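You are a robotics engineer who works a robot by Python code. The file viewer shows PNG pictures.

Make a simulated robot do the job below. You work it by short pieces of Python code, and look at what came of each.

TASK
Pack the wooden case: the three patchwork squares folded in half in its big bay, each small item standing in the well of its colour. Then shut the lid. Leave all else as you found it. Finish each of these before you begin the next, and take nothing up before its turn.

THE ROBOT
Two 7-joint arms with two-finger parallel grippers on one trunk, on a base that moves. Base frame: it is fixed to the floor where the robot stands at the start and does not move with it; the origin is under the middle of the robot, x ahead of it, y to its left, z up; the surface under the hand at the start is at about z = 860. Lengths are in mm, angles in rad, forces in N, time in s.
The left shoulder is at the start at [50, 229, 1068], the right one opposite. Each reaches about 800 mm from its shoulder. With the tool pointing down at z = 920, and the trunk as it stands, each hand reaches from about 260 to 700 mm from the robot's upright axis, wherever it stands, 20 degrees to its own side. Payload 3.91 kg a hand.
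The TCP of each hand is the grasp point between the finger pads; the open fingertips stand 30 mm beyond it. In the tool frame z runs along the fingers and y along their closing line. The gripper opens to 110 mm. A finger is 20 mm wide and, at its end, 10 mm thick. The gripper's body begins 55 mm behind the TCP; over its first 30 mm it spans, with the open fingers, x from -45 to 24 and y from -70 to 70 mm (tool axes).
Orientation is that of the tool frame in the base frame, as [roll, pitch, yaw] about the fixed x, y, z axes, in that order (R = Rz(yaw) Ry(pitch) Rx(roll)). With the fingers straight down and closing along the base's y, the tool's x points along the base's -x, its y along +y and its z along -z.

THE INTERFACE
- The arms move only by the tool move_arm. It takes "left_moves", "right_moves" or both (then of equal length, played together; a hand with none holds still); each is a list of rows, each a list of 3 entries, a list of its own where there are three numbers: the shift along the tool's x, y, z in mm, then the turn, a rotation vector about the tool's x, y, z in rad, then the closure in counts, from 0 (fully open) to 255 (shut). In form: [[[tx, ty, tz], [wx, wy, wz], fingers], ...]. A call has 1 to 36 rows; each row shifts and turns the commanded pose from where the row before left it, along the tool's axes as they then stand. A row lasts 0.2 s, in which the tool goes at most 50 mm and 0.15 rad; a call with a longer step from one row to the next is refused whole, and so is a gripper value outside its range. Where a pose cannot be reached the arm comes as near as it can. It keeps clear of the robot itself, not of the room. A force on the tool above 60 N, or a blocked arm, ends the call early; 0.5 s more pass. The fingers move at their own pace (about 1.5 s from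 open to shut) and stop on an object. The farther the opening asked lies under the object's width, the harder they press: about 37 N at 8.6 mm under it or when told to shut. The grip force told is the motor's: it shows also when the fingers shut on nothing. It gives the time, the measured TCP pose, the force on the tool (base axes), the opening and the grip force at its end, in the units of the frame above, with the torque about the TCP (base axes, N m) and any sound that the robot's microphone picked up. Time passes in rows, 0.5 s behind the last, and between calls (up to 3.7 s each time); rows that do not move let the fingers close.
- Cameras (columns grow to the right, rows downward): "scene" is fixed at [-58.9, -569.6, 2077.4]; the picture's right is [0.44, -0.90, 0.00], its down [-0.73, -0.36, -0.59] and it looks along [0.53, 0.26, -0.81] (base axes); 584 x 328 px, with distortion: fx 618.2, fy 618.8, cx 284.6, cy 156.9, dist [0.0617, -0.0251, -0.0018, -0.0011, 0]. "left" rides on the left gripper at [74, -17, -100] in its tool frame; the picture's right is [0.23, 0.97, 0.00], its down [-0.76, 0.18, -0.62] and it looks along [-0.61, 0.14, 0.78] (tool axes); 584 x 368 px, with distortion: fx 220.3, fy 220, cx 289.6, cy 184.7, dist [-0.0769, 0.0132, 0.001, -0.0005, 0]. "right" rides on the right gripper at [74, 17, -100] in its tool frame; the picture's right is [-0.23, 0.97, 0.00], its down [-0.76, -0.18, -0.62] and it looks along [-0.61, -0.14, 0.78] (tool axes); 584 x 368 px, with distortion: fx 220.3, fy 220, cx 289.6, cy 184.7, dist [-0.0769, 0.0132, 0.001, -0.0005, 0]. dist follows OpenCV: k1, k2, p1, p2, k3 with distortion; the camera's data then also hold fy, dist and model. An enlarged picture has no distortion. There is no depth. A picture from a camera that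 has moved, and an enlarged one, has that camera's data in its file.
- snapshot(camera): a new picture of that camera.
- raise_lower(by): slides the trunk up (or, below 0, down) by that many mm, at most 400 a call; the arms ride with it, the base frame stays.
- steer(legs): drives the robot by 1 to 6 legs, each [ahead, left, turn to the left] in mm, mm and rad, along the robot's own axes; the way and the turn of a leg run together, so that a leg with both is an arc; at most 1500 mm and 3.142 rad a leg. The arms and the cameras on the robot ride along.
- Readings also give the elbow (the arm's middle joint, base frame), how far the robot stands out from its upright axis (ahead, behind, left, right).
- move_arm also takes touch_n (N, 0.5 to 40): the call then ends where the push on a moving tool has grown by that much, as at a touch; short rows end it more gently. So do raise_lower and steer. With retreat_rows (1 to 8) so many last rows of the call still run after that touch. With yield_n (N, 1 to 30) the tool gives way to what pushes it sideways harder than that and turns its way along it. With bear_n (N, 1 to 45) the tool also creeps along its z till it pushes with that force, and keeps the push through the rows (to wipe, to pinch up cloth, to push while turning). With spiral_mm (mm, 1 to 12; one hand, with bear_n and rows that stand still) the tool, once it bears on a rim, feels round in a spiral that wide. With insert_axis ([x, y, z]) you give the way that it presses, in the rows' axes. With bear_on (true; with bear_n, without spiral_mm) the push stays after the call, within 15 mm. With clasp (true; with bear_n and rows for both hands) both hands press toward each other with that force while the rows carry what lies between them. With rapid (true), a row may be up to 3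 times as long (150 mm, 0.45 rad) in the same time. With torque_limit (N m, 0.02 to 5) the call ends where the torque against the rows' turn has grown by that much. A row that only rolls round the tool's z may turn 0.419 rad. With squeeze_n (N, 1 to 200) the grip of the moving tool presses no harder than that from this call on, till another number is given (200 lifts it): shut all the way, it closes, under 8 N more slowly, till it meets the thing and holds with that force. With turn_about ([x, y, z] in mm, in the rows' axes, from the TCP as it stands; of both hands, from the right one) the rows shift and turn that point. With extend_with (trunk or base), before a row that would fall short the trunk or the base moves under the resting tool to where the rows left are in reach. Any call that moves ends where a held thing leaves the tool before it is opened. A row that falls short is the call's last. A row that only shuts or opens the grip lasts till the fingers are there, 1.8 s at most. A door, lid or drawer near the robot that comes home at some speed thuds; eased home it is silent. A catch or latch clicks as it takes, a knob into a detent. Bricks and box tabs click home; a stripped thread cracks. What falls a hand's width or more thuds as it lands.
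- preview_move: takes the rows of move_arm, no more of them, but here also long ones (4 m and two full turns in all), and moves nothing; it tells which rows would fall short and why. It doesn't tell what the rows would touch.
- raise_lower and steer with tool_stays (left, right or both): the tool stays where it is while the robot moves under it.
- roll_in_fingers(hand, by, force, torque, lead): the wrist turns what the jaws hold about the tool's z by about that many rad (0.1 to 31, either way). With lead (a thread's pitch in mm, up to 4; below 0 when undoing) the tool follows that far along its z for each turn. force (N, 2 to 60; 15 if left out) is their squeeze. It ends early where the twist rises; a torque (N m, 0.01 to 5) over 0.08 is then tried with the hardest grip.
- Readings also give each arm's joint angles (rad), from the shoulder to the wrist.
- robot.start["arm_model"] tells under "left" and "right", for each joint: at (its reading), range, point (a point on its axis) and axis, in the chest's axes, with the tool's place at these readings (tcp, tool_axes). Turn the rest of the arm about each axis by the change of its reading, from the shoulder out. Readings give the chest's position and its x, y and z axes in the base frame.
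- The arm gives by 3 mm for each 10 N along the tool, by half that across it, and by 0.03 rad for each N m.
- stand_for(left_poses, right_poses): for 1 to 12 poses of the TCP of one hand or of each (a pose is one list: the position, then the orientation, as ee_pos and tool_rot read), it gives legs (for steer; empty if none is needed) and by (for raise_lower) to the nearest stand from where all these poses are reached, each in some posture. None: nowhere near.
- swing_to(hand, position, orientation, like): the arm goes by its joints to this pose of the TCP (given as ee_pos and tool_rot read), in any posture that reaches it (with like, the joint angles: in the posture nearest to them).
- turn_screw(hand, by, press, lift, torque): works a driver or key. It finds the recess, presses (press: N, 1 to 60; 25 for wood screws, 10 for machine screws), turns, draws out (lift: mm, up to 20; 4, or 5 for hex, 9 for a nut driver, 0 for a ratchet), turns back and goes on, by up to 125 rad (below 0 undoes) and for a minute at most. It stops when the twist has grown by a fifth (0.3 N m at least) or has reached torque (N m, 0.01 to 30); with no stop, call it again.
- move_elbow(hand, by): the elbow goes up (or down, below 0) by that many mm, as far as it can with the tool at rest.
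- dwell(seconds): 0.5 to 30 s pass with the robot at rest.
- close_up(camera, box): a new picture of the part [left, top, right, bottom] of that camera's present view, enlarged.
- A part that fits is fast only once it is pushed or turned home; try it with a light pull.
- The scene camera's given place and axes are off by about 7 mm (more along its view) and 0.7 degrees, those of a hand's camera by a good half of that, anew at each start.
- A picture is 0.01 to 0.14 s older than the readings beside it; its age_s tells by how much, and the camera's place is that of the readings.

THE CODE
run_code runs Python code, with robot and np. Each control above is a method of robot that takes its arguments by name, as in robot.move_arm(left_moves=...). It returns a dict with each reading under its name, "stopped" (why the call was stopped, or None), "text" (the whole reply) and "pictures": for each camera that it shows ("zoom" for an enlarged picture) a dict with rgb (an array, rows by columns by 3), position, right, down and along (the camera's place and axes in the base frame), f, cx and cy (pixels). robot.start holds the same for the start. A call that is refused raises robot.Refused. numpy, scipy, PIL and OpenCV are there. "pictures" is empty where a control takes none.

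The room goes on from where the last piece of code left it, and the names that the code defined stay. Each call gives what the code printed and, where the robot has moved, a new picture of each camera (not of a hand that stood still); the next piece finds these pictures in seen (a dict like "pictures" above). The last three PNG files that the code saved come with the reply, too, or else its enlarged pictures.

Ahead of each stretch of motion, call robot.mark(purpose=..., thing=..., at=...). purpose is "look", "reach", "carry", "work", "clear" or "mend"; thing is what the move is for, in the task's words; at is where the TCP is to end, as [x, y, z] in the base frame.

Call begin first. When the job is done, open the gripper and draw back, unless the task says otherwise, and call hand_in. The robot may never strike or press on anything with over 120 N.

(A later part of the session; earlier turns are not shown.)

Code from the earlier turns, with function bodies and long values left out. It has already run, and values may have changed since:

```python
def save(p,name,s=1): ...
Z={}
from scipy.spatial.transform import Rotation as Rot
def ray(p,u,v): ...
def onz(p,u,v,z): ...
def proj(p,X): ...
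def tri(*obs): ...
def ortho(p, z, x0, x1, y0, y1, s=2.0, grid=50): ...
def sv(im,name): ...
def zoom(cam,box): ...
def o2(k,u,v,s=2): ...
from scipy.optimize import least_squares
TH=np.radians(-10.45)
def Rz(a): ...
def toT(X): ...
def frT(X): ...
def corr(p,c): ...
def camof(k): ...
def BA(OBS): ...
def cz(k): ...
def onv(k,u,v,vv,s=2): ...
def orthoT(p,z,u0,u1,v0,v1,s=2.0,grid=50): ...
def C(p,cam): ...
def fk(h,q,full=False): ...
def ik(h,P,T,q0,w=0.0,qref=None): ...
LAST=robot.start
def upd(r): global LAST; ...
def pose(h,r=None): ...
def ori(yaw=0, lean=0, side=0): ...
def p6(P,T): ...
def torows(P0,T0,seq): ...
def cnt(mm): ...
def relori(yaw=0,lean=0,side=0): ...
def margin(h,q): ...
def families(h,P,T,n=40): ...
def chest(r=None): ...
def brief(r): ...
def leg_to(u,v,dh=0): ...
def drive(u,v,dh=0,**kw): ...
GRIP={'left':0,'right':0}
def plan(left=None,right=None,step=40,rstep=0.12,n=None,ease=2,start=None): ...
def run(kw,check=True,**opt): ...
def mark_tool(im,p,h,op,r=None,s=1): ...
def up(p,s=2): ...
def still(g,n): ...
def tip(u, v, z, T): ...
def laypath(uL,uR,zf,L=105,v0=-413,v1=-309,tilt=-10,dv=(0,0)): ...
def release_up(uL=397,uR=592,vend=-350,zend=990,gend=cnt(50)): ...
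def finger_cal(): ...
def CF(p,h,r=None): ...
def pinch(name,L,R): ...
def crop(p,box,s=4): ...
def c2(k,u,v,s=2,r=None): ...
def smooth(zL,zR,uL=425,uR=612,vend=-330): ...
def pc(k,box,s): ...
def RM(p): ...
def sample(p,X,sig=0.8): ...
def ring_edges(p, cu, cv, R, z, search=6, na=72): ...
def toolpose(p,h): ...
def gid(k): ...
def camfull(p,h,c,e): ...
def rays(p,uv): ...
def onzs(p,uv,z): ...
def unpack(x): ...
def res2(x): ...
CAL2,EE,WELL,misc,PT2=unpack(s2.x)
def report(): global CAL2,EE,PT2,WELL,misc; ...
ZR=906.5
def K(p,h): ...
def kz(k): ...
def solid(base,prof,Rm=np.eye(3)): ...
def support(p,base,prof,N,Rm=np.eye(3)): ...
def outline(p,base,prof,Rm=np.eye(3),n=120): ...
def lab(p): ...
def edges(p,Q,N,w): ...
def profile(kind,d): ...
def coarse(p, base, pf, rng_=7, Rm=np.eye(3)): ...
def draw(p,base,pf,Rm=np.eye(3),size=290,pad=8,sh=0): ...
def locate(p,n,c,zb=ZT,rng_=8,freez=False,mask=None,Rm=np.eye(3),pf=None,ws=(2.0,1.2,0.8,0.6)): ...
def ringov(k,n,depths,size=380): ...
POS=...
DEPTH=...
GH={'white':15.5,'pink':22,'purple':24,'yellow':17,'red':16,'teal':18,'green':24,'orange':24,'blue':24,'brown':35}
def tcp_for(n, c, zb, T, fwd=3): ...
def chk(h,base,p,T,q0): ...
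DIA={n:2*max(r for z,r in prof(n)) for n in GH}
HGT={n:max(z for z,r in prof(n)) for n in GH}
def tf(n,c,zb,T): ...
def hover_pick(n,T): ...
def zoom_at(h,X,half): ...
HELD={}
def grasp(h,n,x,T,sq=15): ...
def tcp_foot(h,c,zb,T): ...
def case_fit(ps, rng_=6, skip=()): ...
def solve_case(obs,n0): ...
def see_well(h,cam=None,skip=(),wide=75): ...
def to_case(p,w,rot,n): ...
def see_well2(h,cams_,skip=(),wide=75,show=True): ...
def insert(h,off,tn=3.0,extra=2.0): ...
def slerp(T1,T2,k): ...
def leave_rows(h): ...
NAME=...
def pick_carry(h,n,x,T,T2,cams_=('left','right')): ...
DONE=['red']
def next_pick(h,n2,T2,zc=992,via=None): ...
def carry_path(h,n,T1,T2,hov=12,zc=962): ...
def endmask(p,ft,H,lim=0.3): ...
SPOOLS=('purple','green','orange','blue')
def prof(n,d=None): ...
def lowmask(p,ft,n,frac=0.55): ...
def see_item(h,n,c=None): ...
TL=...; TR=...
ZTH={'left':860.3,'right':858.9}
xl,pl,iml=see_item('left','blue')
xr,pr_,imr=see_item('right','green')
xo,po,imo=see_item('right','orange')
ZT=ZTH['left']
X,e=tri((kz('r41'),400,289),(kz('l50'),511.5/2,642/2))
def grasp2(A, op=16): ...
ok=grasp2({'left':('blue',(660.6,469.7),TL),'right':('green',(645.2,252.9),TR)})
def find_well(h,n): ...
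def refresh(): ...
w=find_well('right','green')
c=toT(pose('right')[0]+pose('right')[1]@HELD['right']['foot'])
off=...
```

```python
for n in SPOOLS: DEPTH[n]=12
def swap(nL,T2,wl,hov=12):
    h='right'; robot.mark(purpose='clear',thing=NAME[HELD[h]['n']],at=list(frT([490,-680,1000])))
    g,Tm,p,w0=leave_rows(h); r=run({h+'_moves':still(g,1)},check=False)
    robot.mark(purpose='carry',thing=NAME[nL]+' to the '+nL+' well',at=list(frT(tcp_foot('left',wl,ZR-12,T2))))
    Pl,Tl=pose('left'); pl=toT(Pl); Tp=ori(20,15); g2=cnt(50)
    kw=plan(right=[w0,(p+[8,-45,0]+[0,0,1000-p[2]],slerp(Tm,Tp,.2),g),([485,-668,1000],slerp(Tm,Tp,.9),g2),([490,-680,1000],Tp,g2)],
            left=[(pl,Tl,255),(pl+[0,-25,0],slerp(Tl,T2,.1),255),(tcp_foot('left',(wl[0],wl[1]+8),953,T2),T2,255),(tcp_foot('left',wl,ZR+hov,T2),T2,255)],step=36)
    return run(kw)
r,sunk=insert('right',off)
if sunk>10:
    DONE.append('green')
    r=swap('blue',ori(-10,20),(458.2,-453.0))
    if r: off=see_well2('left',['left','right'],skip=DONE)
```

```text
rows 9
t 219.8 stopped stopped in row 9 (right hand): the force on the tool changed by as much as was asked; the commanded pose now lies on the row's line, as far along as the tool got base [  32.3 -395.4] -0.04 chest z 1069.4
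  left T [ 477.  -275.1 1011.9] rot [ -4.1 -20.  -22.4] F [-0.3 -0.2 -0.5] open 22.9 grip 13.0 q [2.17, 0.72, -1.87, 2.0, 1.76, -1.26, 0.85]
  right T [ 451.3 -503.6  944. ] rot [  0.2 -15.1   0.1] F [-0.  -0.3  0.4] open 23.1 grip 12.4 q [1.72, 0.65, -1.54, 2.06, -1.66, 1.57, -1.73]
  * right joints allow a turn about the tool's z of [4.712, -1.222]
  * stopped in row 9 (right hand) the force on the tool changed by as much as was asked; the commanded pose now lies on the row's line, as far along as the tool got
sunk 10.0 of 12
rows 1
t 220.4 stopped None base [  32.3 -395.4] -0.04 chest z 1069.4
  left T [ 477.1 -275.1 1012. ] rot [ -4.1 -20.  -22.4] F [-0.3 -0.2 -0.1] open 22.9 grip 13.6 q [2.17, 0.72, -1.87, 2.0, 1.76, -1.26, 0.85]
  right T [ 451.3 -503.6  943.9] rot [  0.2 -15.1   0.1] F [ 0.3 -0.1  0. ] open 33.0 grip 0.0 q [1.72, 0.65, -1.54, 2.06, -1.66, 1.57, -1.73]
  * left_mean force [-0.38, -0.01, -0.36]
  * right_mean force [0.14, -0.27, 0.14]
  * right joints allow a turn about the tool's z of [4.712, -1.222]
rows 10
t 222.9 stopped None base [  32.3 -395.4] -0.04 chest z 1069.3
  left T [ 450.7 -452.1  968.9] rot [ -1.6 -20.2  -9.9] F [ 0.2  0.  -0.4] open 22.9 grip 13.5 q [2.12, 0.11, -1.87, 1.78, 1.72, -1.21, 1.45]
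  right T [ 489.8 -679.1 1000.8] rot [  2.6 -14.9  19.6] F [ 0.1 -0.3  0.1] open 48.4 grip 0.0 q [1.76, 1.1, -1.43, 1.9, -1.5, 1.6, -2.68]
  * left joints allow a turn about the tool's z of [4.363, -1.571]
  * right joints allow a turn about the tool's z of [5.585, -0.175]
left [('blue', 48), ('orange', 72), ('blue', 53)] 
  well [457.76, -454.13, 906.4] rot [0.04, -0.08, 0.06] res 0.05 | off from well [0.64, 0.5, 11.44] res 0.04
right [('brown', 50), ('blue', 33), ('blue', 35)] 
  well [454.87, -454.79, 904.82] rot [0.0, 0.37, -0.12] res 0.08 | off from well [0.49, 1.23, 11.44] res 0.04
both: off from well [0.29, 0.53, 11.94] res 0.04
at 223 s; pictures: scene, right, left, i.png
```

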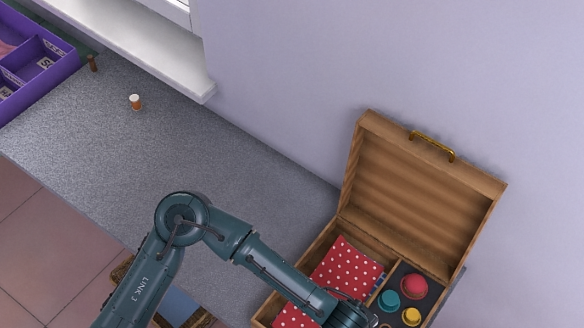

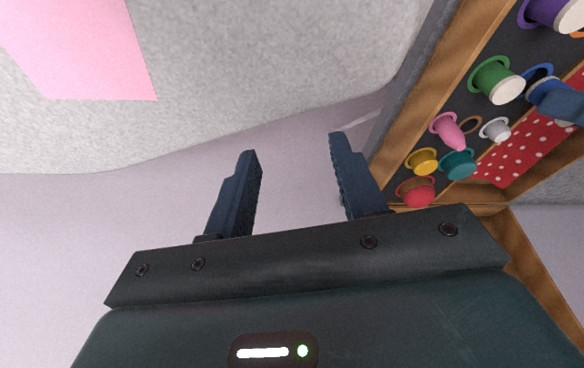

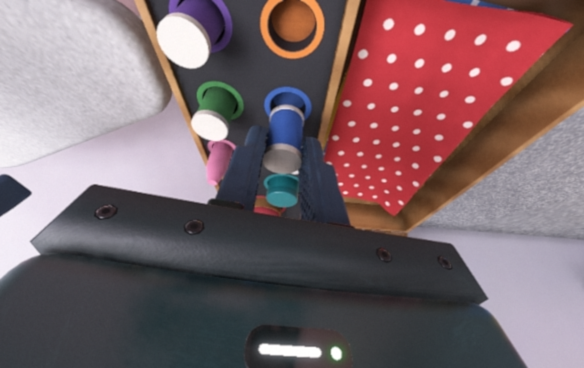

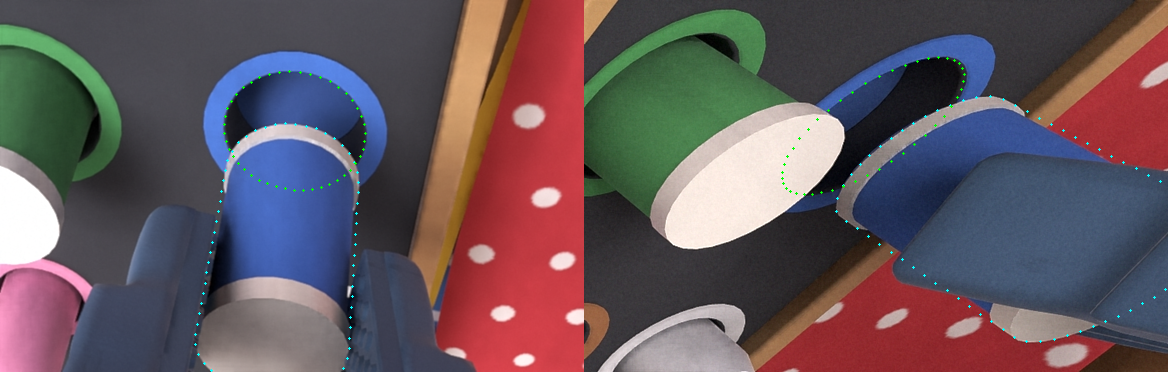

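```python
r,sunk=insert('left',off)
if sunk>9.5:
    DONE.append('blue'); h='left'
    robot.mark(purpose='clear',thing='blue spool',at=list(pose(h)[0]+[0,0,35]))
    g,Tm,p,w0=leave_rows(h); r=run({h+'_moves':still(g,1)},check=False)
    TL=ori(0,22); TR=ori(0,15); g2=cnt(23.8+27); gb=cnt(15.3+30); Pr,Tr=pose('right'); pr=toT(Pr); GH['brown']=36
    robot.mark(purpose='reach',thing='brown small item and orange spool',at=list(frT(tf('brown',POS['brown'],ZT,TL))))
    kw=plan(left=[w0,([460,-415,998],slerp(Tm,TL,.15),g),([600,-228,1000],TL,gb)],right=[(pr,Tr,g2),(pr+[5,10,0],slerp(Tr,TR,.05),g2),([594,-413,1000],TR,g2)],step=42)
    r=run(kw)
    if r and not r['stopped']:
        r=drive(32,342)
        POS['brown']=(670,526); POS['orange']=(645,344)
        ZT=ZTH['left']; xl,pl,iml=see_item('left','brown'); ZT=ZTH['right']; xr,pr_,imr=see_item('right','orange'); ZT=ZTH['left']
        sv(np.hstack([iml,imr]),'i.png')
```

```text
rows 9
t 225.4 stopped stopped in row 9 (left hand): the force on the tool changed by as much as was asked; the commanded pose now lies on the row's line, as far along as the tool got base [  32.3 -395.4] -0.04 chest z 1069.3
  left T [ 451.5 -452.6  945.8] rot [ -1.6 -20.2 -10. ] F [-0.5  0.2  0.3] open 22.9 grip 13.8 q [2.08, 0.1, -1.9, 1.79, 1.67, -1.18, 1.48]
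  right T [ 489.4 -679.3 1000.6] rot [  2.6 -14.9  19.5] F [ 0.4 -0.1 -0.1] open 48.4 grip 0.1 q [1.76, 1.11, -1.43, 1.9, -1.5, 1.6, -2.68]
  * left joints allow a turn about the tool's z of [4.363, -1.571]
  * stopped in row 9 (left hand) the force on the tool changed by as much as was asked; the commanded pose now lies on the row's line, as far along as the tool got
sunk 11.2 of 12
rows 1
t 225.9 stopped None base [  32.3 -395.4] -0.04 chest z 1069.3
  left T [ 451.5 -452.5  945.8] rot [ -1.6 -20.1 -10. ] F [-0.4 -0.1 -0.1] open 33.0 grip 0.1 q [2.08, 0.1, -1.9, 1.79, 1.66, -1.18, 1.48]
  right T [ 489.5 -679.3 1000.7] rot [  2.6 -14.9  19.5] F [ 0.3 -0.5  0.1] open 48.4 grip 0.0 q [1.76, 1.11, -1.43, 1.9, -1.5, 1.6, -2.68]
  * left_mean force [-0.43, 0.07, -0.05]
  * right_mean force [0.2, -0.16, 0.01]
  * left joints allow a turn about the tool's z of [4.363, -1.571]
rows 13
t 229.0 stopped None base [  32.3 -395.4] -0.04 chest z 1069.6
  left T [ 600.2 -227.5  998.6] rot [ -0.2 -22.1   0. ] F [-0.4  0.  -0.5] open 44.9 grip 0.0 q [2.07, 0.6, -1.96, 1.56, 1.68, -1.25, 0.93]
  right T [ 593.6 -412.7  999.9] rot [ -0.3 -14.9   0. ] F [ 0.3 -0.4 -0.1] open 51.3 grip 0.2 q [1.77, 0.17, -1.5, 1.22, -1.65, 1.61, -2.1]
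  * left joints allow a turn about the tool's z of [3.84, -2.094]
  * right joints allow a turn about the tool's z of [5.061, -0.873]
t 235.9 stopped None base [ 32.1 343.2] 0.14 chest z 1069.8
  left T [599.4 515.4 998.8] rot [ -0.1 -22.1   0.3] F [ 0.1  0.2 -0.2] open 44.9 grip 0.1 q [2.07, 0.6, -1.96, 1.56, 1.68, -1.25, 0.93]
  right T [ 594.   330.3 1000.2] rot [ -0.2 -15.    0.3] F [-0.1 -0.2 -0.2] open 51.3 grip 0.0 q [1.77, 0.18, -1.5, 1.22, -1.65, 1.61, -2.1]
brown seen at [671.19, 526.52] res 0.11 | free z [671.52, 526.58, 860.02] 0.11
orange seen at [646.49, 344.87] res 0.13 | free z [645.62, 344.87, 860.1] 0.02
at 236 s; pictures: scene, right, left, i.png
```

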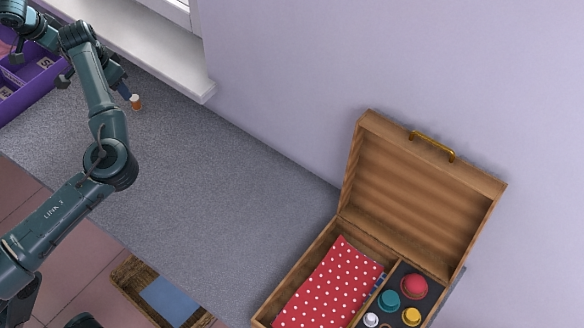

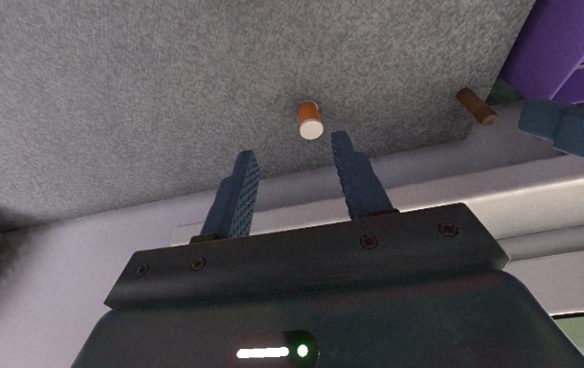

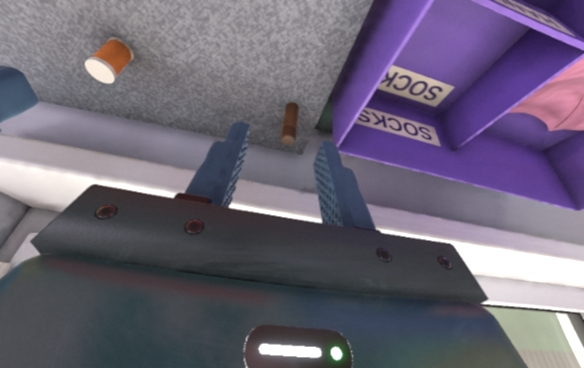

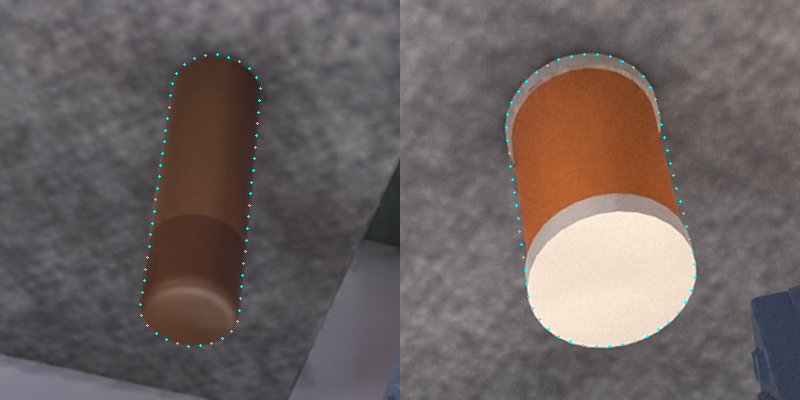

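```python
GH['brown']=34
ok=grasp2({'left':('brown',(671.3,526.5),TL),'right':('orange',(645.9,344.9),TR)})
if ok:
    robot.mark(purpose='carry',thing='orange spool and brown small item to their wells',at=list(frT(tcp_foot('right',WELL['orange'],ZR-12,TR))))
    vb=343; TL2=ori(-22,22)
    kw=plan(left=[(tcp_foot('left',(664,526),ZT+40,TL),TL,255),(tcp_foot('left',(595,515),958,TL),slerp(TL,TL2,.4),255),([470,vb+160,1022],TL2,255)],
            right=[(tcp_foot('right',(641,344),ZT+45,TR),TR,255),(tcp_foot('right',(570,325),962,TR),TR,255),(tcp_foot('right',(408,vb-56),962,TR),TR,255)],step=38)
    r=run(kw)
```

```text
rows 8
t 238.1 stopped None base [ 32.1 343.3] 0.14 chest z 1070.4
  left T [663.6 526.3 921.9] rot [ -0.1 -21.8  -0.1] F [-0.6  0.3  0. ] open 30.8 grip 0.1 q [1.86, 0.49, -1.98, 1.27, 1.63, -1.11, 0.78]
  right T [641.6 344.6 910.3] rot [ -0.  -15.   -0.1] F [ 0.2 -0.2  0.1] open 41.4 grip 0.1 q [1.62, 0.05, -1.58, 0.96, -1.73, 1.44, -2.22]
  * left joints allow a turn about the tool's z of [3.665, -2.269]
  * right joints allow a turn about the tool's z of [5.236, -0.698]
rows 1
t 239.7 stopped None base [ 32.1 343.3] 0.14 chest z 1070.4
  left T [663.6 526.2 922. ] rot [ -0.1 -21.8  -0.1] F [-0.1 -0.  -0.1] open 15.2 grip 13.9 q [1.86, 0.49, -1.98, 1.27, 1.63, -1.11, 0.78]
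  right T [641.7 344.4 911. ] rot [ -0.  -15.   -0.1] F [ 0.1 -0.1 -0.1] open 23.1 grip 13.1 q [1.62, 0.05, -1.58, 0.96, -1.73, 1.44, -2.22]
  * left_mean force [-0.35, 0.12, -0.07]
  * right_mean force [0.13, -0.28, -0.05]
  * left joints allow a turn about the tool's z of [3.665, -2.269]
  * right joints allow a turn about the tool's z of [5.236, -0.698]
left foot in tool [15.7  0.4 60.2]
right foot in tool [ 9.4  0.5 51.4]
rows 11
t 242.4 stopped None base [ 32.1 343.3] 0.14 chest z 1070.1
  left T [ 468.9  502.2 1021.5] rot [ -3.9 -22.2 -21.4] F [ 0.   0.  -0.1] open 15.2 grip 13.5 q [2.21, 0.85, -1.87, 2.07, 1.74, -1.27, 0.81]
  right T [ 403.2  286.  1014.7] rot [  0.3 -14.7  -0.2] F [ 0.4 -0.2 -0.2] open 23.1 grip 12.7 q [1.83, 0.48, -1.39, 2.07, -1.48, 1.73, -1.54]
  * left joints allow a turn about the tool's z of [3.84, -2.443]
  * right joints allow a turn about the tool's z of [4.538, -1.396]
at 242 s; pictures: scene, right, left
```

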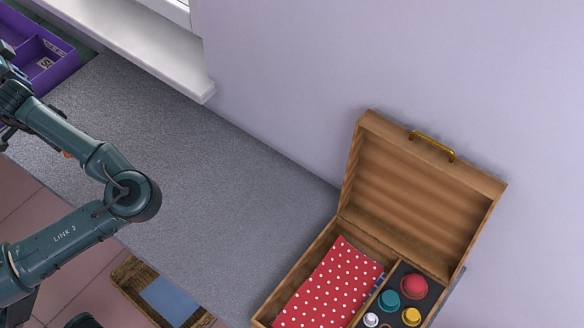

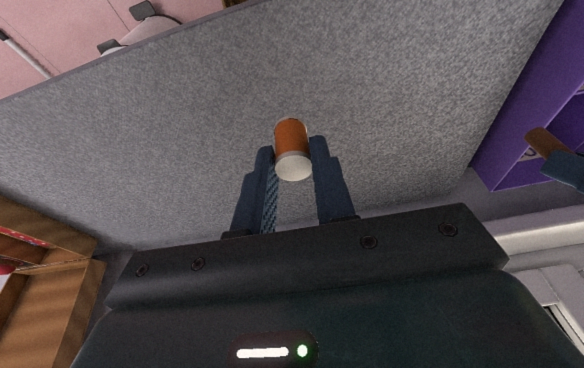

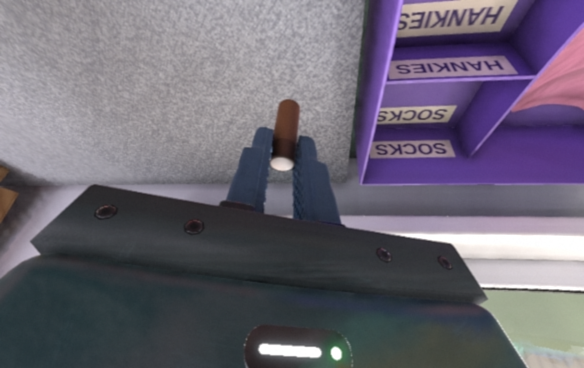

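```python
r=drive(32,-398)
def find_well(h,n):
    pw=zoom_at(h,[max(WELL[n][0],425),-478,ZR],70); obs=case_fit([pw],skip=DONE,rng_=9); w,rot,e=solve_case(obs,n)
    print(h,'sees',[(o[1],len(o[2])) for o in obs],w.round(2).tolist(),rot.round(2).tolist(),round(e,2)); return w,[o[1] for o in obs]
w,ns=find_well('right','orange')
c=toT(pose('right')[0]+pose('right')[1]@HELD['right']['foot'])
if 'orange' in ns and np.abs(w-np.r_[WELL['orange'][:2],ZR]).max()<9:
    r=run(plan(right=[(tcp_foot('right',w[:2]*0.95+c[:2]*0.05,946,TR),TR,255),(tcp_foot('right',w,w[2]+11,TR),TR,255)],step=22))
    off=see_well2('right',['right','left'],skip=DONE)
```

```text
t 249.3 stopped None base [  20.5 -390.1] -1.81 chest z 1070.2
  left T [ 461.9 -245.7 1021.2] rot [ -4.3 -22.1 -23.2] F [-0.1  0.3 -0.3] open 15.2 grip 13.7 q [2.21, 0.85, -1.87, 2.07, 1.73, -1.27, 0.81]
  right T [ 389.8 -459.6 1013.7] rot [ -0.2 -14.8  -1.7] F [ 0.3 -0.   0. ] open 23.1 grip 12.9 q [1.83, 0.48, -1.39, 2.07, -1.48, 1.73, -1.54]
right sees [('orange', 72)] [402.47, -452.86, 903.24] [0.03, 0.07, -0.0] 0.02
rows 5
t 250.5 stopped None base [  20.4 -390.3] -1.81 chest z 1070.2
  left T [ 461.8 -245.9 1021.4] rot [ -4.3 -22.1 -23.2] F [-0.2  0.2  0. ] open 15.2 grip 13.0 q [2.21, 0.86, -1.87, 2.07, 1.73, -1.27, 0.81]
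  right T [ 397.6 -452.8  966.3] rot [  0.3 -15.2   0.1] F [ 0.  -0.2 -0.1] open 23.1 grip 12.6 q [1.74, 0.47, -1.47, 2.09, -1.61, 1.65, -1.56]
  * right joints allow a turn about the tool's z of [4.538, -1.396]
right [('brown', 60), ('orange', 53), ('orange', 52)] 
  well [402.13, -453.32, 902.38] rot [0.16, 0.0, 0.29] res 0.04 | off from well [1.14, 0.53, 11.83] res 0.05
left [('brown', 56), ('orange', 54), ('orange', 55)] 
  well [405.04, -454.26, 904.84] rot [-0.42, -0.04, 0.33] res 0.07 | off from well [0.88, -0.54, 11.83] res 0.11
both: off from well [0.63, 0.58, 12.69] res 0.08
at 251 s; pictures: scene, right, left, i.png
```

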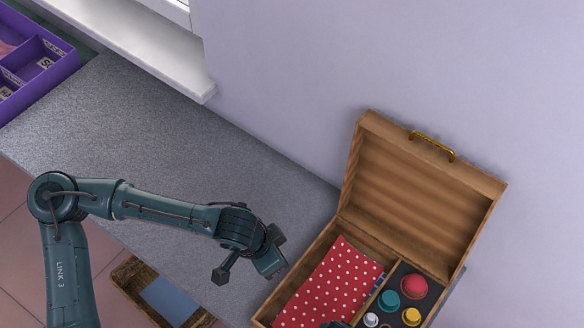

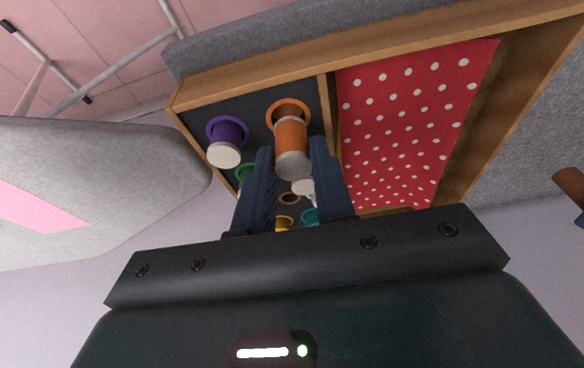

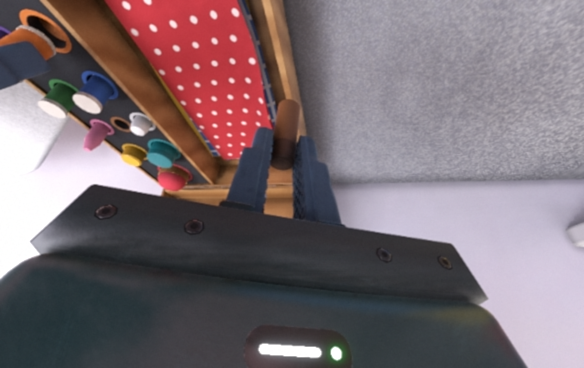

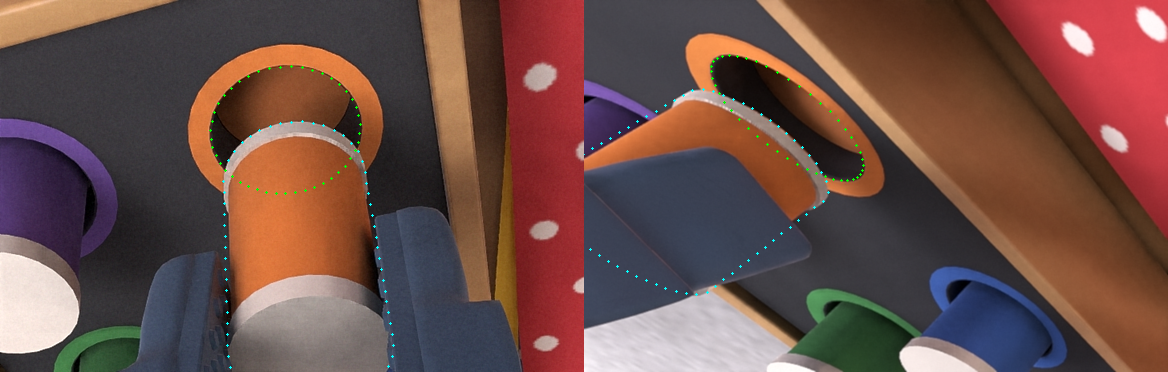

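```python
r,sunk=insert('right',off)
if sunk>9:
    DONE.append('orange')
    r=swap('brown',ori(-8,22),(511.5,-478.3))
    if r: off=see_well2('left',['left','right'],skip=DONE,wide=45)
```

```text
rows 9
t 252.9 stopped stopped in row 9 (right hand): the force on the tool changed by as much as was asked; the commanded pose now lies on the row's line, as far along as the tool got base [  20.4 -390.2] -1.81 chest z 1070.2
  left T [ 461.7 -245.8 1021.4] rot [ -4.3 -22.1 -23.2] F [-0.1  0.1 -0.1] open 15.2 grip 13.3 q [2.21, 0.85, -1.87, 2.07, 1.73, -1.28, 0.81]
  right T [ 398.  -454.1  943.5] rot [  0.3 -15.2   0.1] F [ 0.1 -0.2  0.2] open 23.1 grip 12.0 q [1.7, 0.48, -1.5, 2.11, -1.67, 1.62, -1.55]
  * right joints allow a turn about the tool's z of [4.538, -1.396]
  * stopped in row 9 (right hand) the force on the tool changed by as much as was asked; the commanded pose now lies on the row's line, as far along as the tool got
sunk 10.1 of 12
rows 1
t 253.4 stopped None base [  20.4 -390.2] -1.81 chest z 1070.2
  left T [ 461.7 -245.8 1021.4] rot [ -4.3 -22.1 -23.2] F [0.1 0.  0. ] open 15.2 grip 13.6 q [2.21, 0.85, -1.87, 2.07, 1.73, -1.28, 0.81]
  right T [ 397.9 -454.   943.5] rot [  0.3 -15.2   0.1] F [ 0.3 -0.4  0.2] open 33.0 grip 0.0 q [1.7, 0.48, -1.5, 2.11, -1.67, 1.62, -1.55]
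  * left_mean force [-0.04, 0.15, -0.06]
  * right_mean force [0.2, -0.27, 0.09]
  * right joints allow a turn about the tool's z of [4.538, -1.396]
rows 11
t 256.1 stopped None base [  20.4 -390.3] -1.81 chest z 1070.6
  left T [ 503.2 -477.1  980.1] rot [ -1.7 -22.   -8.1] F [-0.1 -0.  -0.2] open 15.2 grip 13.2 q [2.05, 0.03, -1.87, 1.49, 1.7, -1.25, 1.32]
  right T [ 488.9 -680.  1000.8] rot [  2.3 -14.8  19.7] F [ 0.2 -0.1  0. ] open 48.4 grip 0.1 q [1.68, 1.04, -1.35, 1.83, -1.54, 1.63, -2.72]
  * left joints allow a turn about the tool's z of [4.189, -1.745]
  * right joints allow a turn about the tool's z of [5.585, -0.175]
left [('brown', 56), ('brown', 56)] 
  well [511.64, -479.23, 906.23] rot [0.05, -0.01, 0.0] res 0.03 | off from well [0.04, 0.63, 12.21] res 0.12
right [('brown', 42), ('brown', 43)] 
  well [509.46, -477.53, 903.44] rot [0.01, 0.16, -0.0] res 0.04 | off from well [0.55, 0.74, 12.21] res 0.13
both: off from well [0.34, 0.5, 12.22] res 0.21
at 256 s; pictures: scene, right, left, i.png
```

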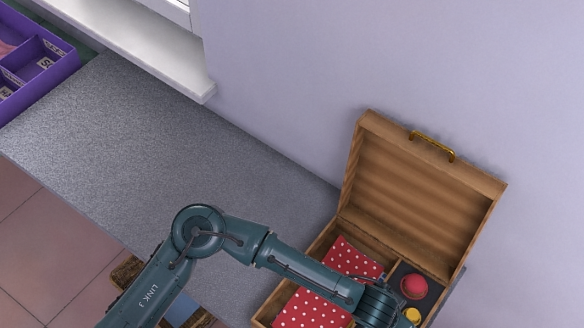

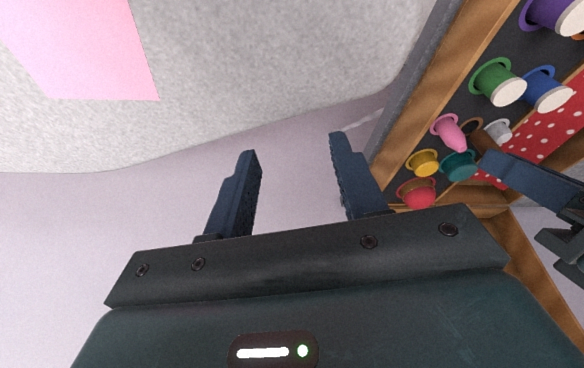

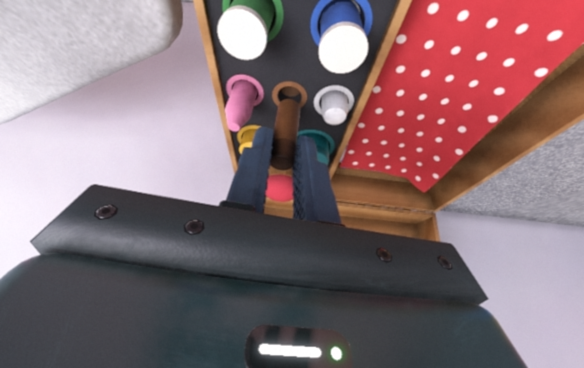

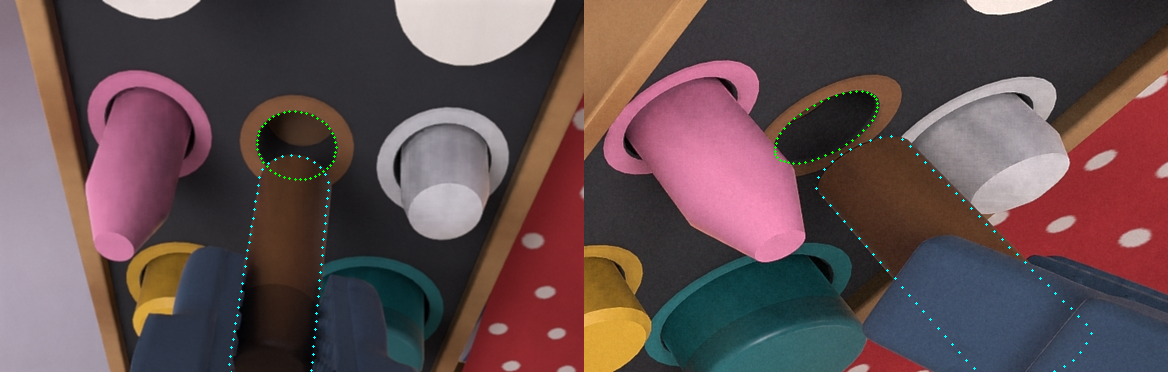

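```python
r,sunk=insert('left',off)
Z['sh']=zoom('scene',[385,115,483,175]); save(Z['sh'],'sh.png',2)
Z['sl']=zoom('scene',[325,98,423,160]); save(Z['sl'],'sl.png',2)
Z['sr']=zoom('scene',[440,165,538,225]); save(Z['sr'],'sr.png',2)
```

```text
rows 11
t 258.5 stopped stopped in row 10 (left hand): the force on the tool changed by as much as was asked; the commanded pose now lies on the row's line, as far along as the tool got base [  20.4 -390.3] -1.81 chest z 1070.6
  left T [ 503.3 -477.4  956.2] rot [ -1.6 -22.   -8.1] F [-0.3  0.2  0.3] open 15.2 grip 13.4 q [2.03, 0.02, -1.91, 1.51, 1.68, -1.2, 1.35]
  right T [ 488.8 -679.7 1000.8] rot [  2.2 -14.8  19.7] F [ 0.1 -0.2 -0.1] open 48.4 grip 0.1 q [1.68, 1.04, -1.35, 1.83, -1.54, 1.63, -2.72]
  * left joints allow a turn about the tool's z of [4.363, -1.571]
  * stopped in row 10 (left hand) the force on the tool changed by as much as was asked; the commanded pose now lies on the row's line, as far along as the tool got
sunk 11.7 of 17.5
at 259 s; pictures: scene, left, sh.png, sl.png, sr.png
```

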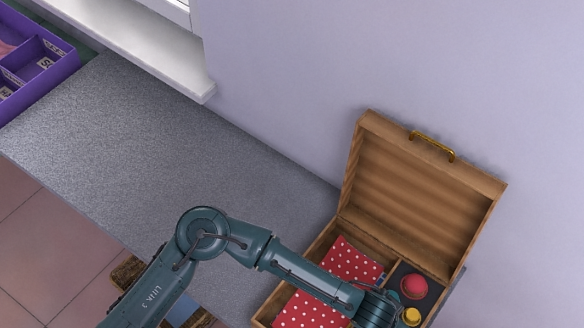

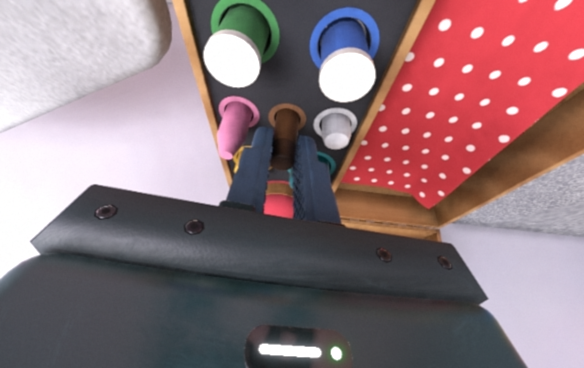

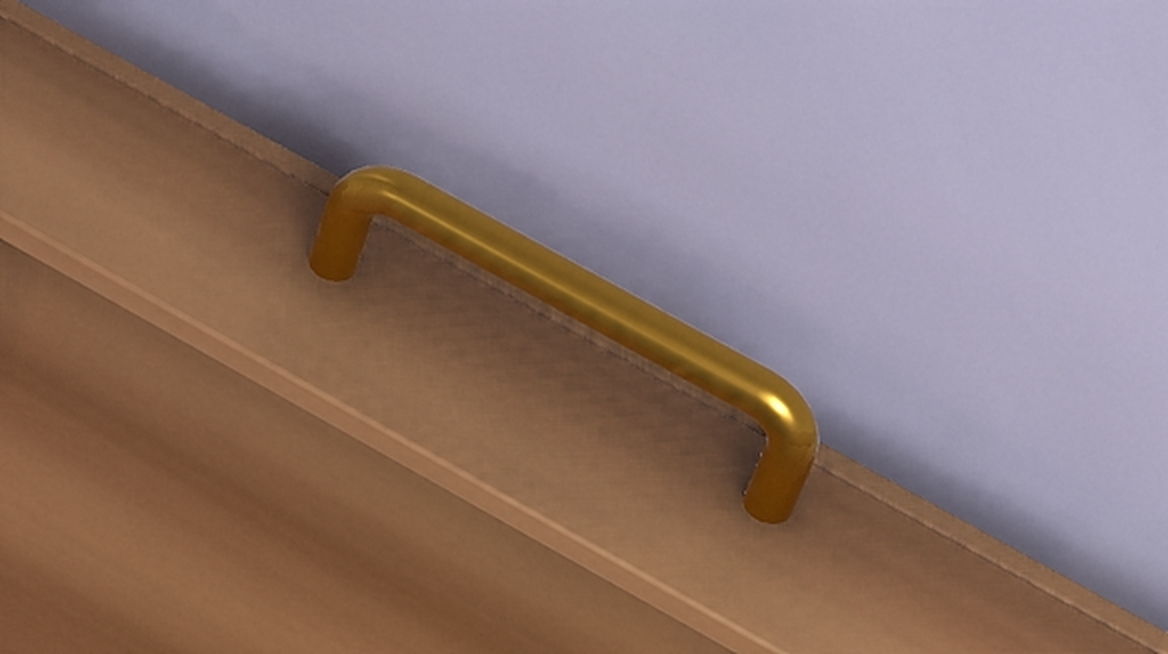

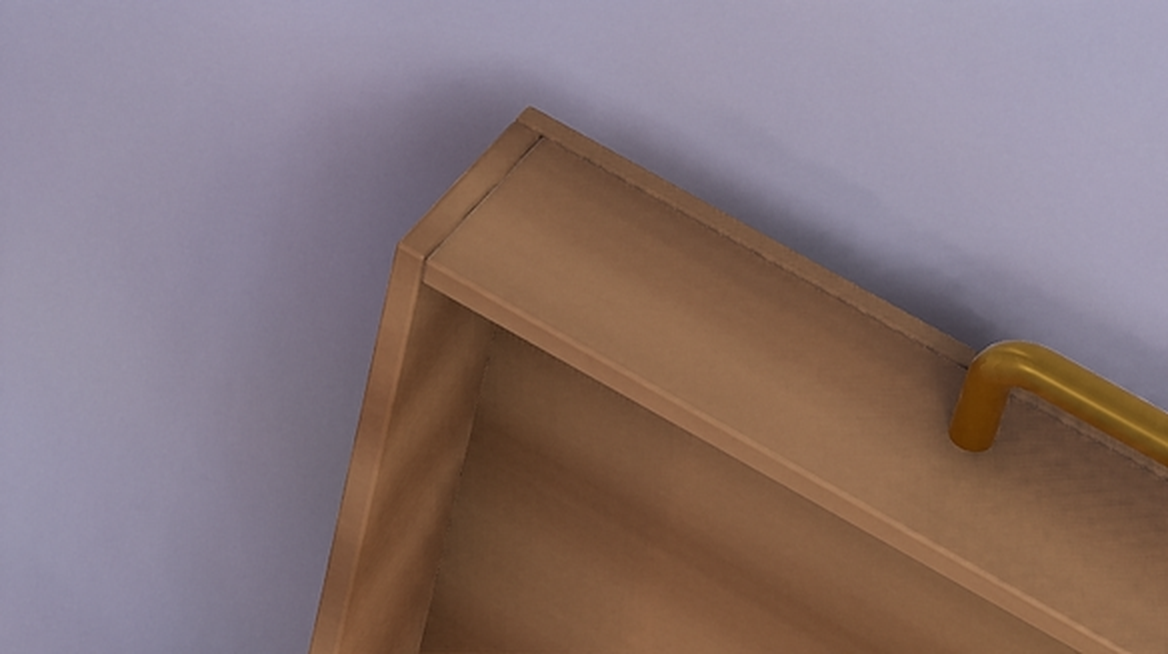

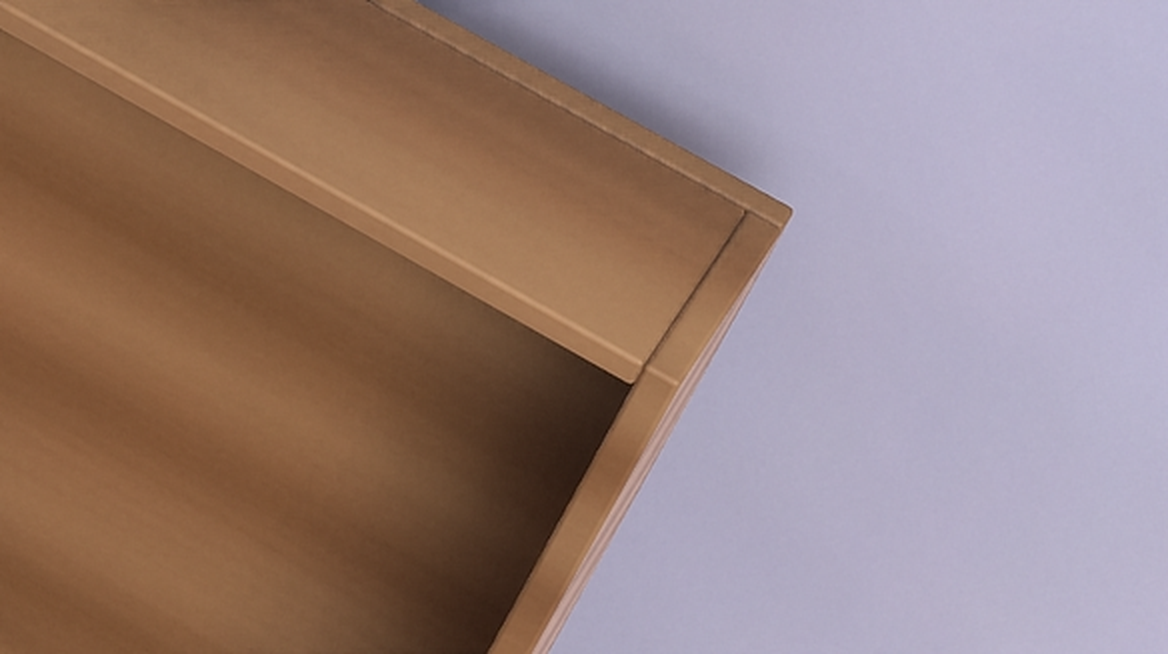

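```python
DEPTH['brown']=12
def lidpt(x,a,b,v):  # a along the lid from the hinge, b through its depth
    uh,zh,ph=x[:3]; return np.array([uh-a*np.cos(ph)+b*np.sin(ph),v,zh+a*np.sin(ph)+b*np.cos(ph)])
def pr2(k,X): return (proj(kz(k),frT(X))+.5)*2-.5
def fl(x):
    uh,zh,ph,Ll,D,vl,vr,d,w,s_,yaw=x; vc=(vl+vr)/2; r=[]
    def Y(X): return X+[yaw*(X[1]-vc)*-1,0,0]
    for k,uv,X in [('sl',(398,243),lidpt(x,Ll,0,vl)),('sl',(529,105),lidpt(x,Ll,D,vl)),('sr',(680,386),lidpt(x,Ll,0,vr)),('sr',(795,209),lidpt(x,Ll,D,vr)),
                   ('sc1',(295,95),lidpt(x,0,0,vl)),('sc1',(851,443),lidpt(x,0,0,vr)),('sh',(332,262),lidpt(x,Ll,d,vc+w)),('sh',(768,503),lidpt(x,Ll,d,vc-w))]:
        r+=list((pr2(k,Y(X))-uv)/2)
    A,B=pr2('sh',Y(lidpt(x,Ll+s_,d,vc+20))),pr2('sh',Y(lidpt(x,Ll+s_,d,vc-20))); n=np.array([-(B-A)[1],(B-A)[0]]); n/=np.linalg.norm(n)
    r+=[(np.array(q)-A)@n/2 for q in [(470,232),(700,356)]]
    r+=[(zh-907.8)/0.7,(Ll-298.2)/1.0,(vl-vr-276)/1.0,yaw/0.005]
    return np.array(r)
sL=least_squares(fl,[667,908,np.radians(95),298,45,-256.5,-532.5,22,40,25,0]); LID=sL.x
print(dict(zip('uh zh ph L D vl vr d w s yaw'.split(),LID.round(3).tolist())),np.degrees(LID[2]),sL.fun.round(1))
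def bar(deg):
    x=LID.copy(); x[2]=np.radians(deg); return lidpt(x,LID[3]+LID[9],LID[7],(LID[5]+LID[6])/2)
PH0=np.degrees(LID[2]); print(bar(PH0),bar(0),'bar dia',48/2/(Z['sh']['f']/np.linalg.norm(frT(bar(PH0))-Z['sh']['position'])))
def lidori(lean): return ori(0,lean)@Rot.from_rotvec([0,0,np.pi/2]).as_matrix()
def lid_tcp(deg,lean,deep=8): T=lidori(lean); return bar(deg)-toT(T[:,2])*(30-deep),T
for base,zc in [((20,-390),1068),((20,-290),1200),((0,-270),1250),((0,-300),1280),((-20,-250),1280)]:
  for l0,l1 in [(35,42)]:
    q=np.array([1.8,.3,-1.5,1.2,-1.6,1.5,-.6]); print(base,zc)
    for deg in (PH0,70,45,20,0):
        p,T=lid_tcp(deg,l0+(l1-l0)*(1-deg/PH0)); q,e=ik('right',p-[base[0],base[1],zc],Rz(-TH)@T,q); pts=fk('right',q,True)[2]
        print('   ',round(deg),p,q.round(2).tolist(),round(e,1),'elbow',pts[3],'wrist',pts[5])
```

```text
{'uh': 668.101, 'zh': 908.054, 'ph': 1.659, 'L': 298.518, 'D': 43.021, 'vl': -256.295, 'vr': -534.148, 'd': 25.941, 'w': 39.836, 's': 22.087, 'yaw': 0.003} 95.05732703407972 [-0.6  0.1  0.3  0.1 -1.2 -1.3 -0.5 -0.2  0.9 -0.6  2.2  2.4  0.6  0.2  0.3  0.5  0.5 -0.5  0.4  0.3  1.9  0.5]
[ 722.2 -395.2 1225.1] [ 347.5 -395.2  934. ] bar dia 7.81799432375828
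(20, -390) 1068
    95 [ 709.6 -395.2 1243.1] [2.1, -0.28, -1.23, 0.13, -1.95, 1.41, -1.16] 38.4 elbow [ 299.  -124.3  153.5] wrist [539.9 -23.  302.2]
    70 [ 569.6 -395.2 1235.8] [2.08, 0.06, -1.22, 1.04, -1.87, 1.79, -0.64] 0.0 elbow [ 318.4 -228.6  156.4] wrist [435.7  -5.1 319.9]
    45 [ 446.  -395.2 1170.3] [1.99, 0.23, -1.18, 1.74, -1.77, 1.94, -0.14] 0.0 elbow [ 325.9 -281.2  132.9] wrist [307.2  -5.1 250.6]
    20 [ 361.4 -395.2 1058.8] [1.86, 0.21, -1.27, 2.21, -1.79, 1.97, 0.32] 0.0 elbow [ 342.4 -275.7   93.9] wrist [217.9  -5.1 135.2]
    0 [ 332.8 -395.2  950.3] [1.7, 0.14, -1.55, 2.38, -2.05, 1.95, 0.58] 0.0 elbow [ 357.2 -251.5   40. ] wrist [185.6  -5.1  23.5]
(20, -290) 1200
    95 [ 709.6 -395.2 1243.1] [1.92, 0.17, -1.55, 0.77, -1.73, 1.37, -0.95] 0.0 elbow [ 340.1 -260.3  106.6] wrist [ 580.6 -105.1  198.8]
    70 [ 569.6 -395.2 1235.8] [2.0, 0.52, -1.53, 1.64, -1.76, 1.51, -0.45] 0.0 elbow [ 303.8 -365.6  115.8] wrist [ 435.7 -105.1  187.8]
    45 [ 446.  -395.2 1170.3] [1.98, 0.67, -1.54, 2.21, -1.82, 1.59, -0.03] 0.0 elbow [ 285.3 -404.5  101.6] wrist [ 307.2 -105.1  118.6]
    20 [ 361.4 -395.2 1058.8] [1.34, 0.54, -1.34, 2.51, -2.28, 2.01, 0.15] 13.9 elbow [ 319.1 -372.7  -58.6] wrist [231.2 -92.8   7.4]
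    0 [ 332.8 -395.2  950.3] [1.06, 0.57, -1.7, 2.51, -2.86, 1.93, 0.21] 11.6 elbow [ 285.6 -378.7 -136.3] wrist [ 192.9  -93.6 -112.7]
(0, -270) 1250
    95 [ 709.6 -395.2 1243.1] [1.84, 0.2, -1.58, 0.78, -1.76, 1.28, -0.97] 0.0 elbow [ 347.  -271.5   80.6] wrist [ 600.6 -125.1  148.8]
    70 [ 569.6 -395.2 1235.8] [1.9, 0.58, -1.57, 1.66, -1.85, 1.42, -0.46] 0.0 elbow [ 306.2 -381.2   87.7] wrist [ 455.7 -125.1  137.8]
    45 [ 446.  -395.2 1170.3] [1.85, 0.74, -1.61, 2.23, -1.99, 1.51, -0.06] 0.0 elbow [ 283.7 -422.6   66.2] wrist [ 327.2 -125.1   68.6]
    20 [ 361.4 -395.2 1058.8] [1.0, 0.68, -1.26, 2.51, -2.62, 1.91, -0.09] 5.8 elbow [ 266.8 -408.  -132.1] wrist [ 243.8 -120.7  -46.3]
    0 [ 332.8 -395.2  950.3] [1.45, 0.56, -2.22, 2.45, -2.86, 1.6, 0.57] 0.0 elbow [ 317.2 -380.6  -45.9] wrist [ 205.6 -125.1 -158.5]
(0, -300) 1280
    95 [ 709.6 -395.2 1243.1] [1.79, 0.15, -1.6, 0.78, -1.79, 1.24, -0.9] 0.0 elbow [ 351.9 -256.3   67.9] wrist [600.6 -95.1 118.8]
    70 [ 569.6 -395.2 1235.8] [1.86, 0.51, -1.61, 1.66, -1.9, 1.4, -0.38] 0.0 elbow [ 319.6 -361.7   78.8] wrist [455.7 -95.1 107.8]
    45 [ 446.  -395.2 1170.3] [1.79, 0.63, -1.66, 2.21, -2.08, 1.51, 0.04] 0.0 elbow [ 306.7 -394.6   56.2] wrist [327.2 -95.1  38.6]
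    20 [ 361.4 -395.2 1058.8] [1.54, 0.56, -1.89, 2.46, -2.51, 1.65, 0.39] 0.0 elbow [ 322.6 -377.1  -15.8] wrist [237.9 -95.1 -76.8]
    0 [ 332.8 -395.2  950.3] [1.38, 0.42, -2.23, 2.33, -2.86, 1.62, 0.64] 0.0 elbow [ 332.3 -339.6  -67.7] wrist [ 205.6  -95.1 -188.5]
(-20, -250) 1280
    95 [ 709.6 -395.2 1243.1] [1.78, 0.19, -1.58, 0.68, -1.76, 1.21, -1.05] 0.0 elbow [ 351.6 -267.6   63.8] wrist [ 620.6 -145.1  118.8]
    70 [ 569.6 -395.2 1235.8] [1.87, 0.61, -1.63, 1.63, -1.88, 1.33, -0.5] 0.0 elbow [ 304.5 -390.2   75.8] wrist [ 475.7 -145.1  107.8]
    45 [ 446.  -395.2 1170.3] [1.8, 0.8, -1.68, 2.21, -2.08, 1.42, -0.11] 0.0 elbow [ 275.3 -436.8   50.5] wrist [ 347.2 -145.1   38.6]
    20 [ 361.4 -395.2 1058.8] [1.53, 0.8, -1.88, 2.48, -2.56, 1.52, 0.22] 0.0 elbow [ 278.4 -438.9  -16.2] wrist [ 257.9 -145.1  -76.8]
    0 [ 332.8 -395.2  950.3] [1.68, 0.37, -2.57, 2.35, -2.86, 1.39, 0.89] 0.8 elbow [ 342.9 -331.    16.6] wrist [ 225.9 -144.4 -188.1]
at 259 s; pictures: none, as the robot has not moved
```

```python
bx=toT(list(LAST['robot x, y, heading'][:2])+[0]); bh=LAST['robot x, y, heading'][2]; cz0=LAST['chest position'][2]
def emul(p,T,base,zc):
    # the pose as it would lie to the robot if it stood at base with its chest at zc
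    rel=np.array(p)-[base[0],base[1],zc]; return np.r_[LAST['robot x, y, heading'][:2],cz0]+Rz(bh)@rel, Rz(bh-TH)@T
def lidori(lean,side=0,sgn=1): return ori(0,lean)@Rot.from_rotvec([0,0,sgn*np.pi/2]).as_matrix()@Rot.from_rotvec([0,np.radians(side),0]).as_matrix()
def lid_tcp(deg,lean,deep=8,side=0,sgn=1): T=lidori(lean,side,sgn); return bar(deg)-toT(T[:,2])*(30-deep),T
print(toT(lidori(40,10)[:,2]).round(2).tolist(),toT(lidori(40,10)[:,0]).round(2).tolist())
for base,zc,l0,l1,side in [((-20,-290),1270,42,42,0),((-35,-260),1275,43,42,0),((-10,-330),1270,42,42,10),((-20,-300),1200,43,42,10),((-30,-260),1180,43,42,0)]:
    seq=[emul([520,base[1]-200,zc+20],lidori(l0*.7,side),base,zc)]+[emul(*lid_tcp(d,l0+(l1-l0)*(1-d/PH0),side=side),base,zc) for d in (PH0,85,75,65,55,45,35,25,15,7,0)]
    rr=torows(*pose('right'),[(p,T,200) for p,T in seq])
    ll=torows(*pose('left'),[emul([430,base[1]+280,zc-50],ori(0,15),base,zc)+(200,)]*len(seq))
    print(base,zc,side,robot.preview_move(right_moves=rr,left_moves=ll)['text'])
```

```text
[0.63, 0.17, -0.75] [-0.11, 0.98, 0.13]
(-20, -290) 1270 0 every row is in reach
(-35, -260) 1275 0 every row is in reach
(-10, -330) 1270 10 every row is in reach
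(-20, -300) 1200 10 right hand would fall short: row 10, 11, 12 (row 10: joint 4 at its end (1 is at the shoulder); short by 19.0 mm and 0.0 rad; another posture of the arm reaches the last pose; with extend_with the robot looks for a place from which the rows are in reach)
(-30, -260) 1180 0 right hand would fall short: row 10, 11, 12 (row 10: joint 4 at its end (1 is at the shoulder); short by 5.0 mm and 0.0 rad; another posture of the arm reaches the last pose; with extend_with the robot looks for a place from which the rows are in reach)
at 259 s; pictures: scene
```

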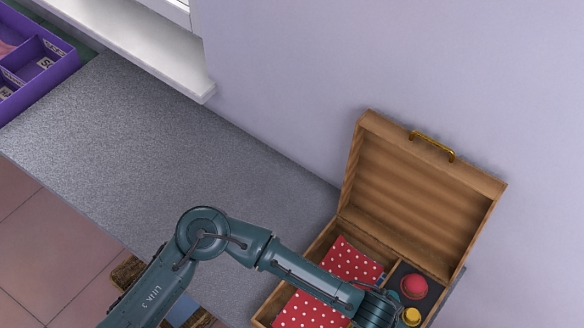

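```python
h='left'; robot.mark(purpose='clear',thing='brown small item',at=list(frT([440,-160,1020])))
g=cnt(DIA['brown']+6.5); P,Tm=pose(h); p=toT(P); GRIP[h]=g
r=run({h+'_moves':still(g,1)},check=False)
Tq=ori(-25,18)
r=run(plan(left=[(p+[-2,0,30],Tm,g),(p+[-15,40,58],slerp(Tm,Tq,.1),g),([440,-160,1020],Tq,cnt(60))],step=38))
DONE.append('brown')
Z['r60']=zoom('right',[385,0,584,215]); Z['l60']=zoom('left',[0,20,290,215]); Z['s60']=zoom('scene',[245,215,455,328])
for k in ('r60','l60','s60'): save(Z[k],k+'.png',2)
```

```text
rows 1
t 259.1 stopped None base [  20.4 -390.2] -1.81 chest z 1070.6
  left T [ 503.3 -477.4  956.1] rot [ -1.6 -22.   -8.1] F [-0.2 -0.  -0.1] open 22.2 grip 0.0 q [2.03, 0.02, -1.91, 1.51, 1.68, -1.2, 1.35]
  right T [ 488.9 -679.7 1000.8] rot [  2.2 -14.8  19.7] F [ 0.1 -0.3 -0.1] open 48.4 grip 0.2 q [1.68, 1.04, -1.35, 1.83, -1.54, 1.63, -2.72]
  * left_mean force [-0.08, 0.08, -0.03]
  * right_mean force [-0.01, -0.2, -0.12]
  * left joints allow a turn about the tool's z of [4.363, -1.571]
rows 12
t 261.9 stopped None base [  20.4 -390.3] -1.81 chest z 1070.7
  left T [ 438.5 -160.1 1020.2] rot [ -4.  -17.8 -24.5] F [-0.  -0.3 -0.3] open 60.3 grip 0.1 q [2.23, 1.13, -1.87, 2.11, 1.79, -1.42, 0.57]
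  right T [ 488.8 -679.8 1000.8] rot [  2.3 -14.8  19.7] F [ 0.1  0.  -0.1] open 48.4 grip 0.1 q [1.68, 1.04, -1.35, 1.83, -1.54, 1.63, -2.72]
  * left joints allow a turn about the tool's z of [3.491, -2.443]
at 262 s; pictures: scene, left, r60.png, l60.png, s60.png
```

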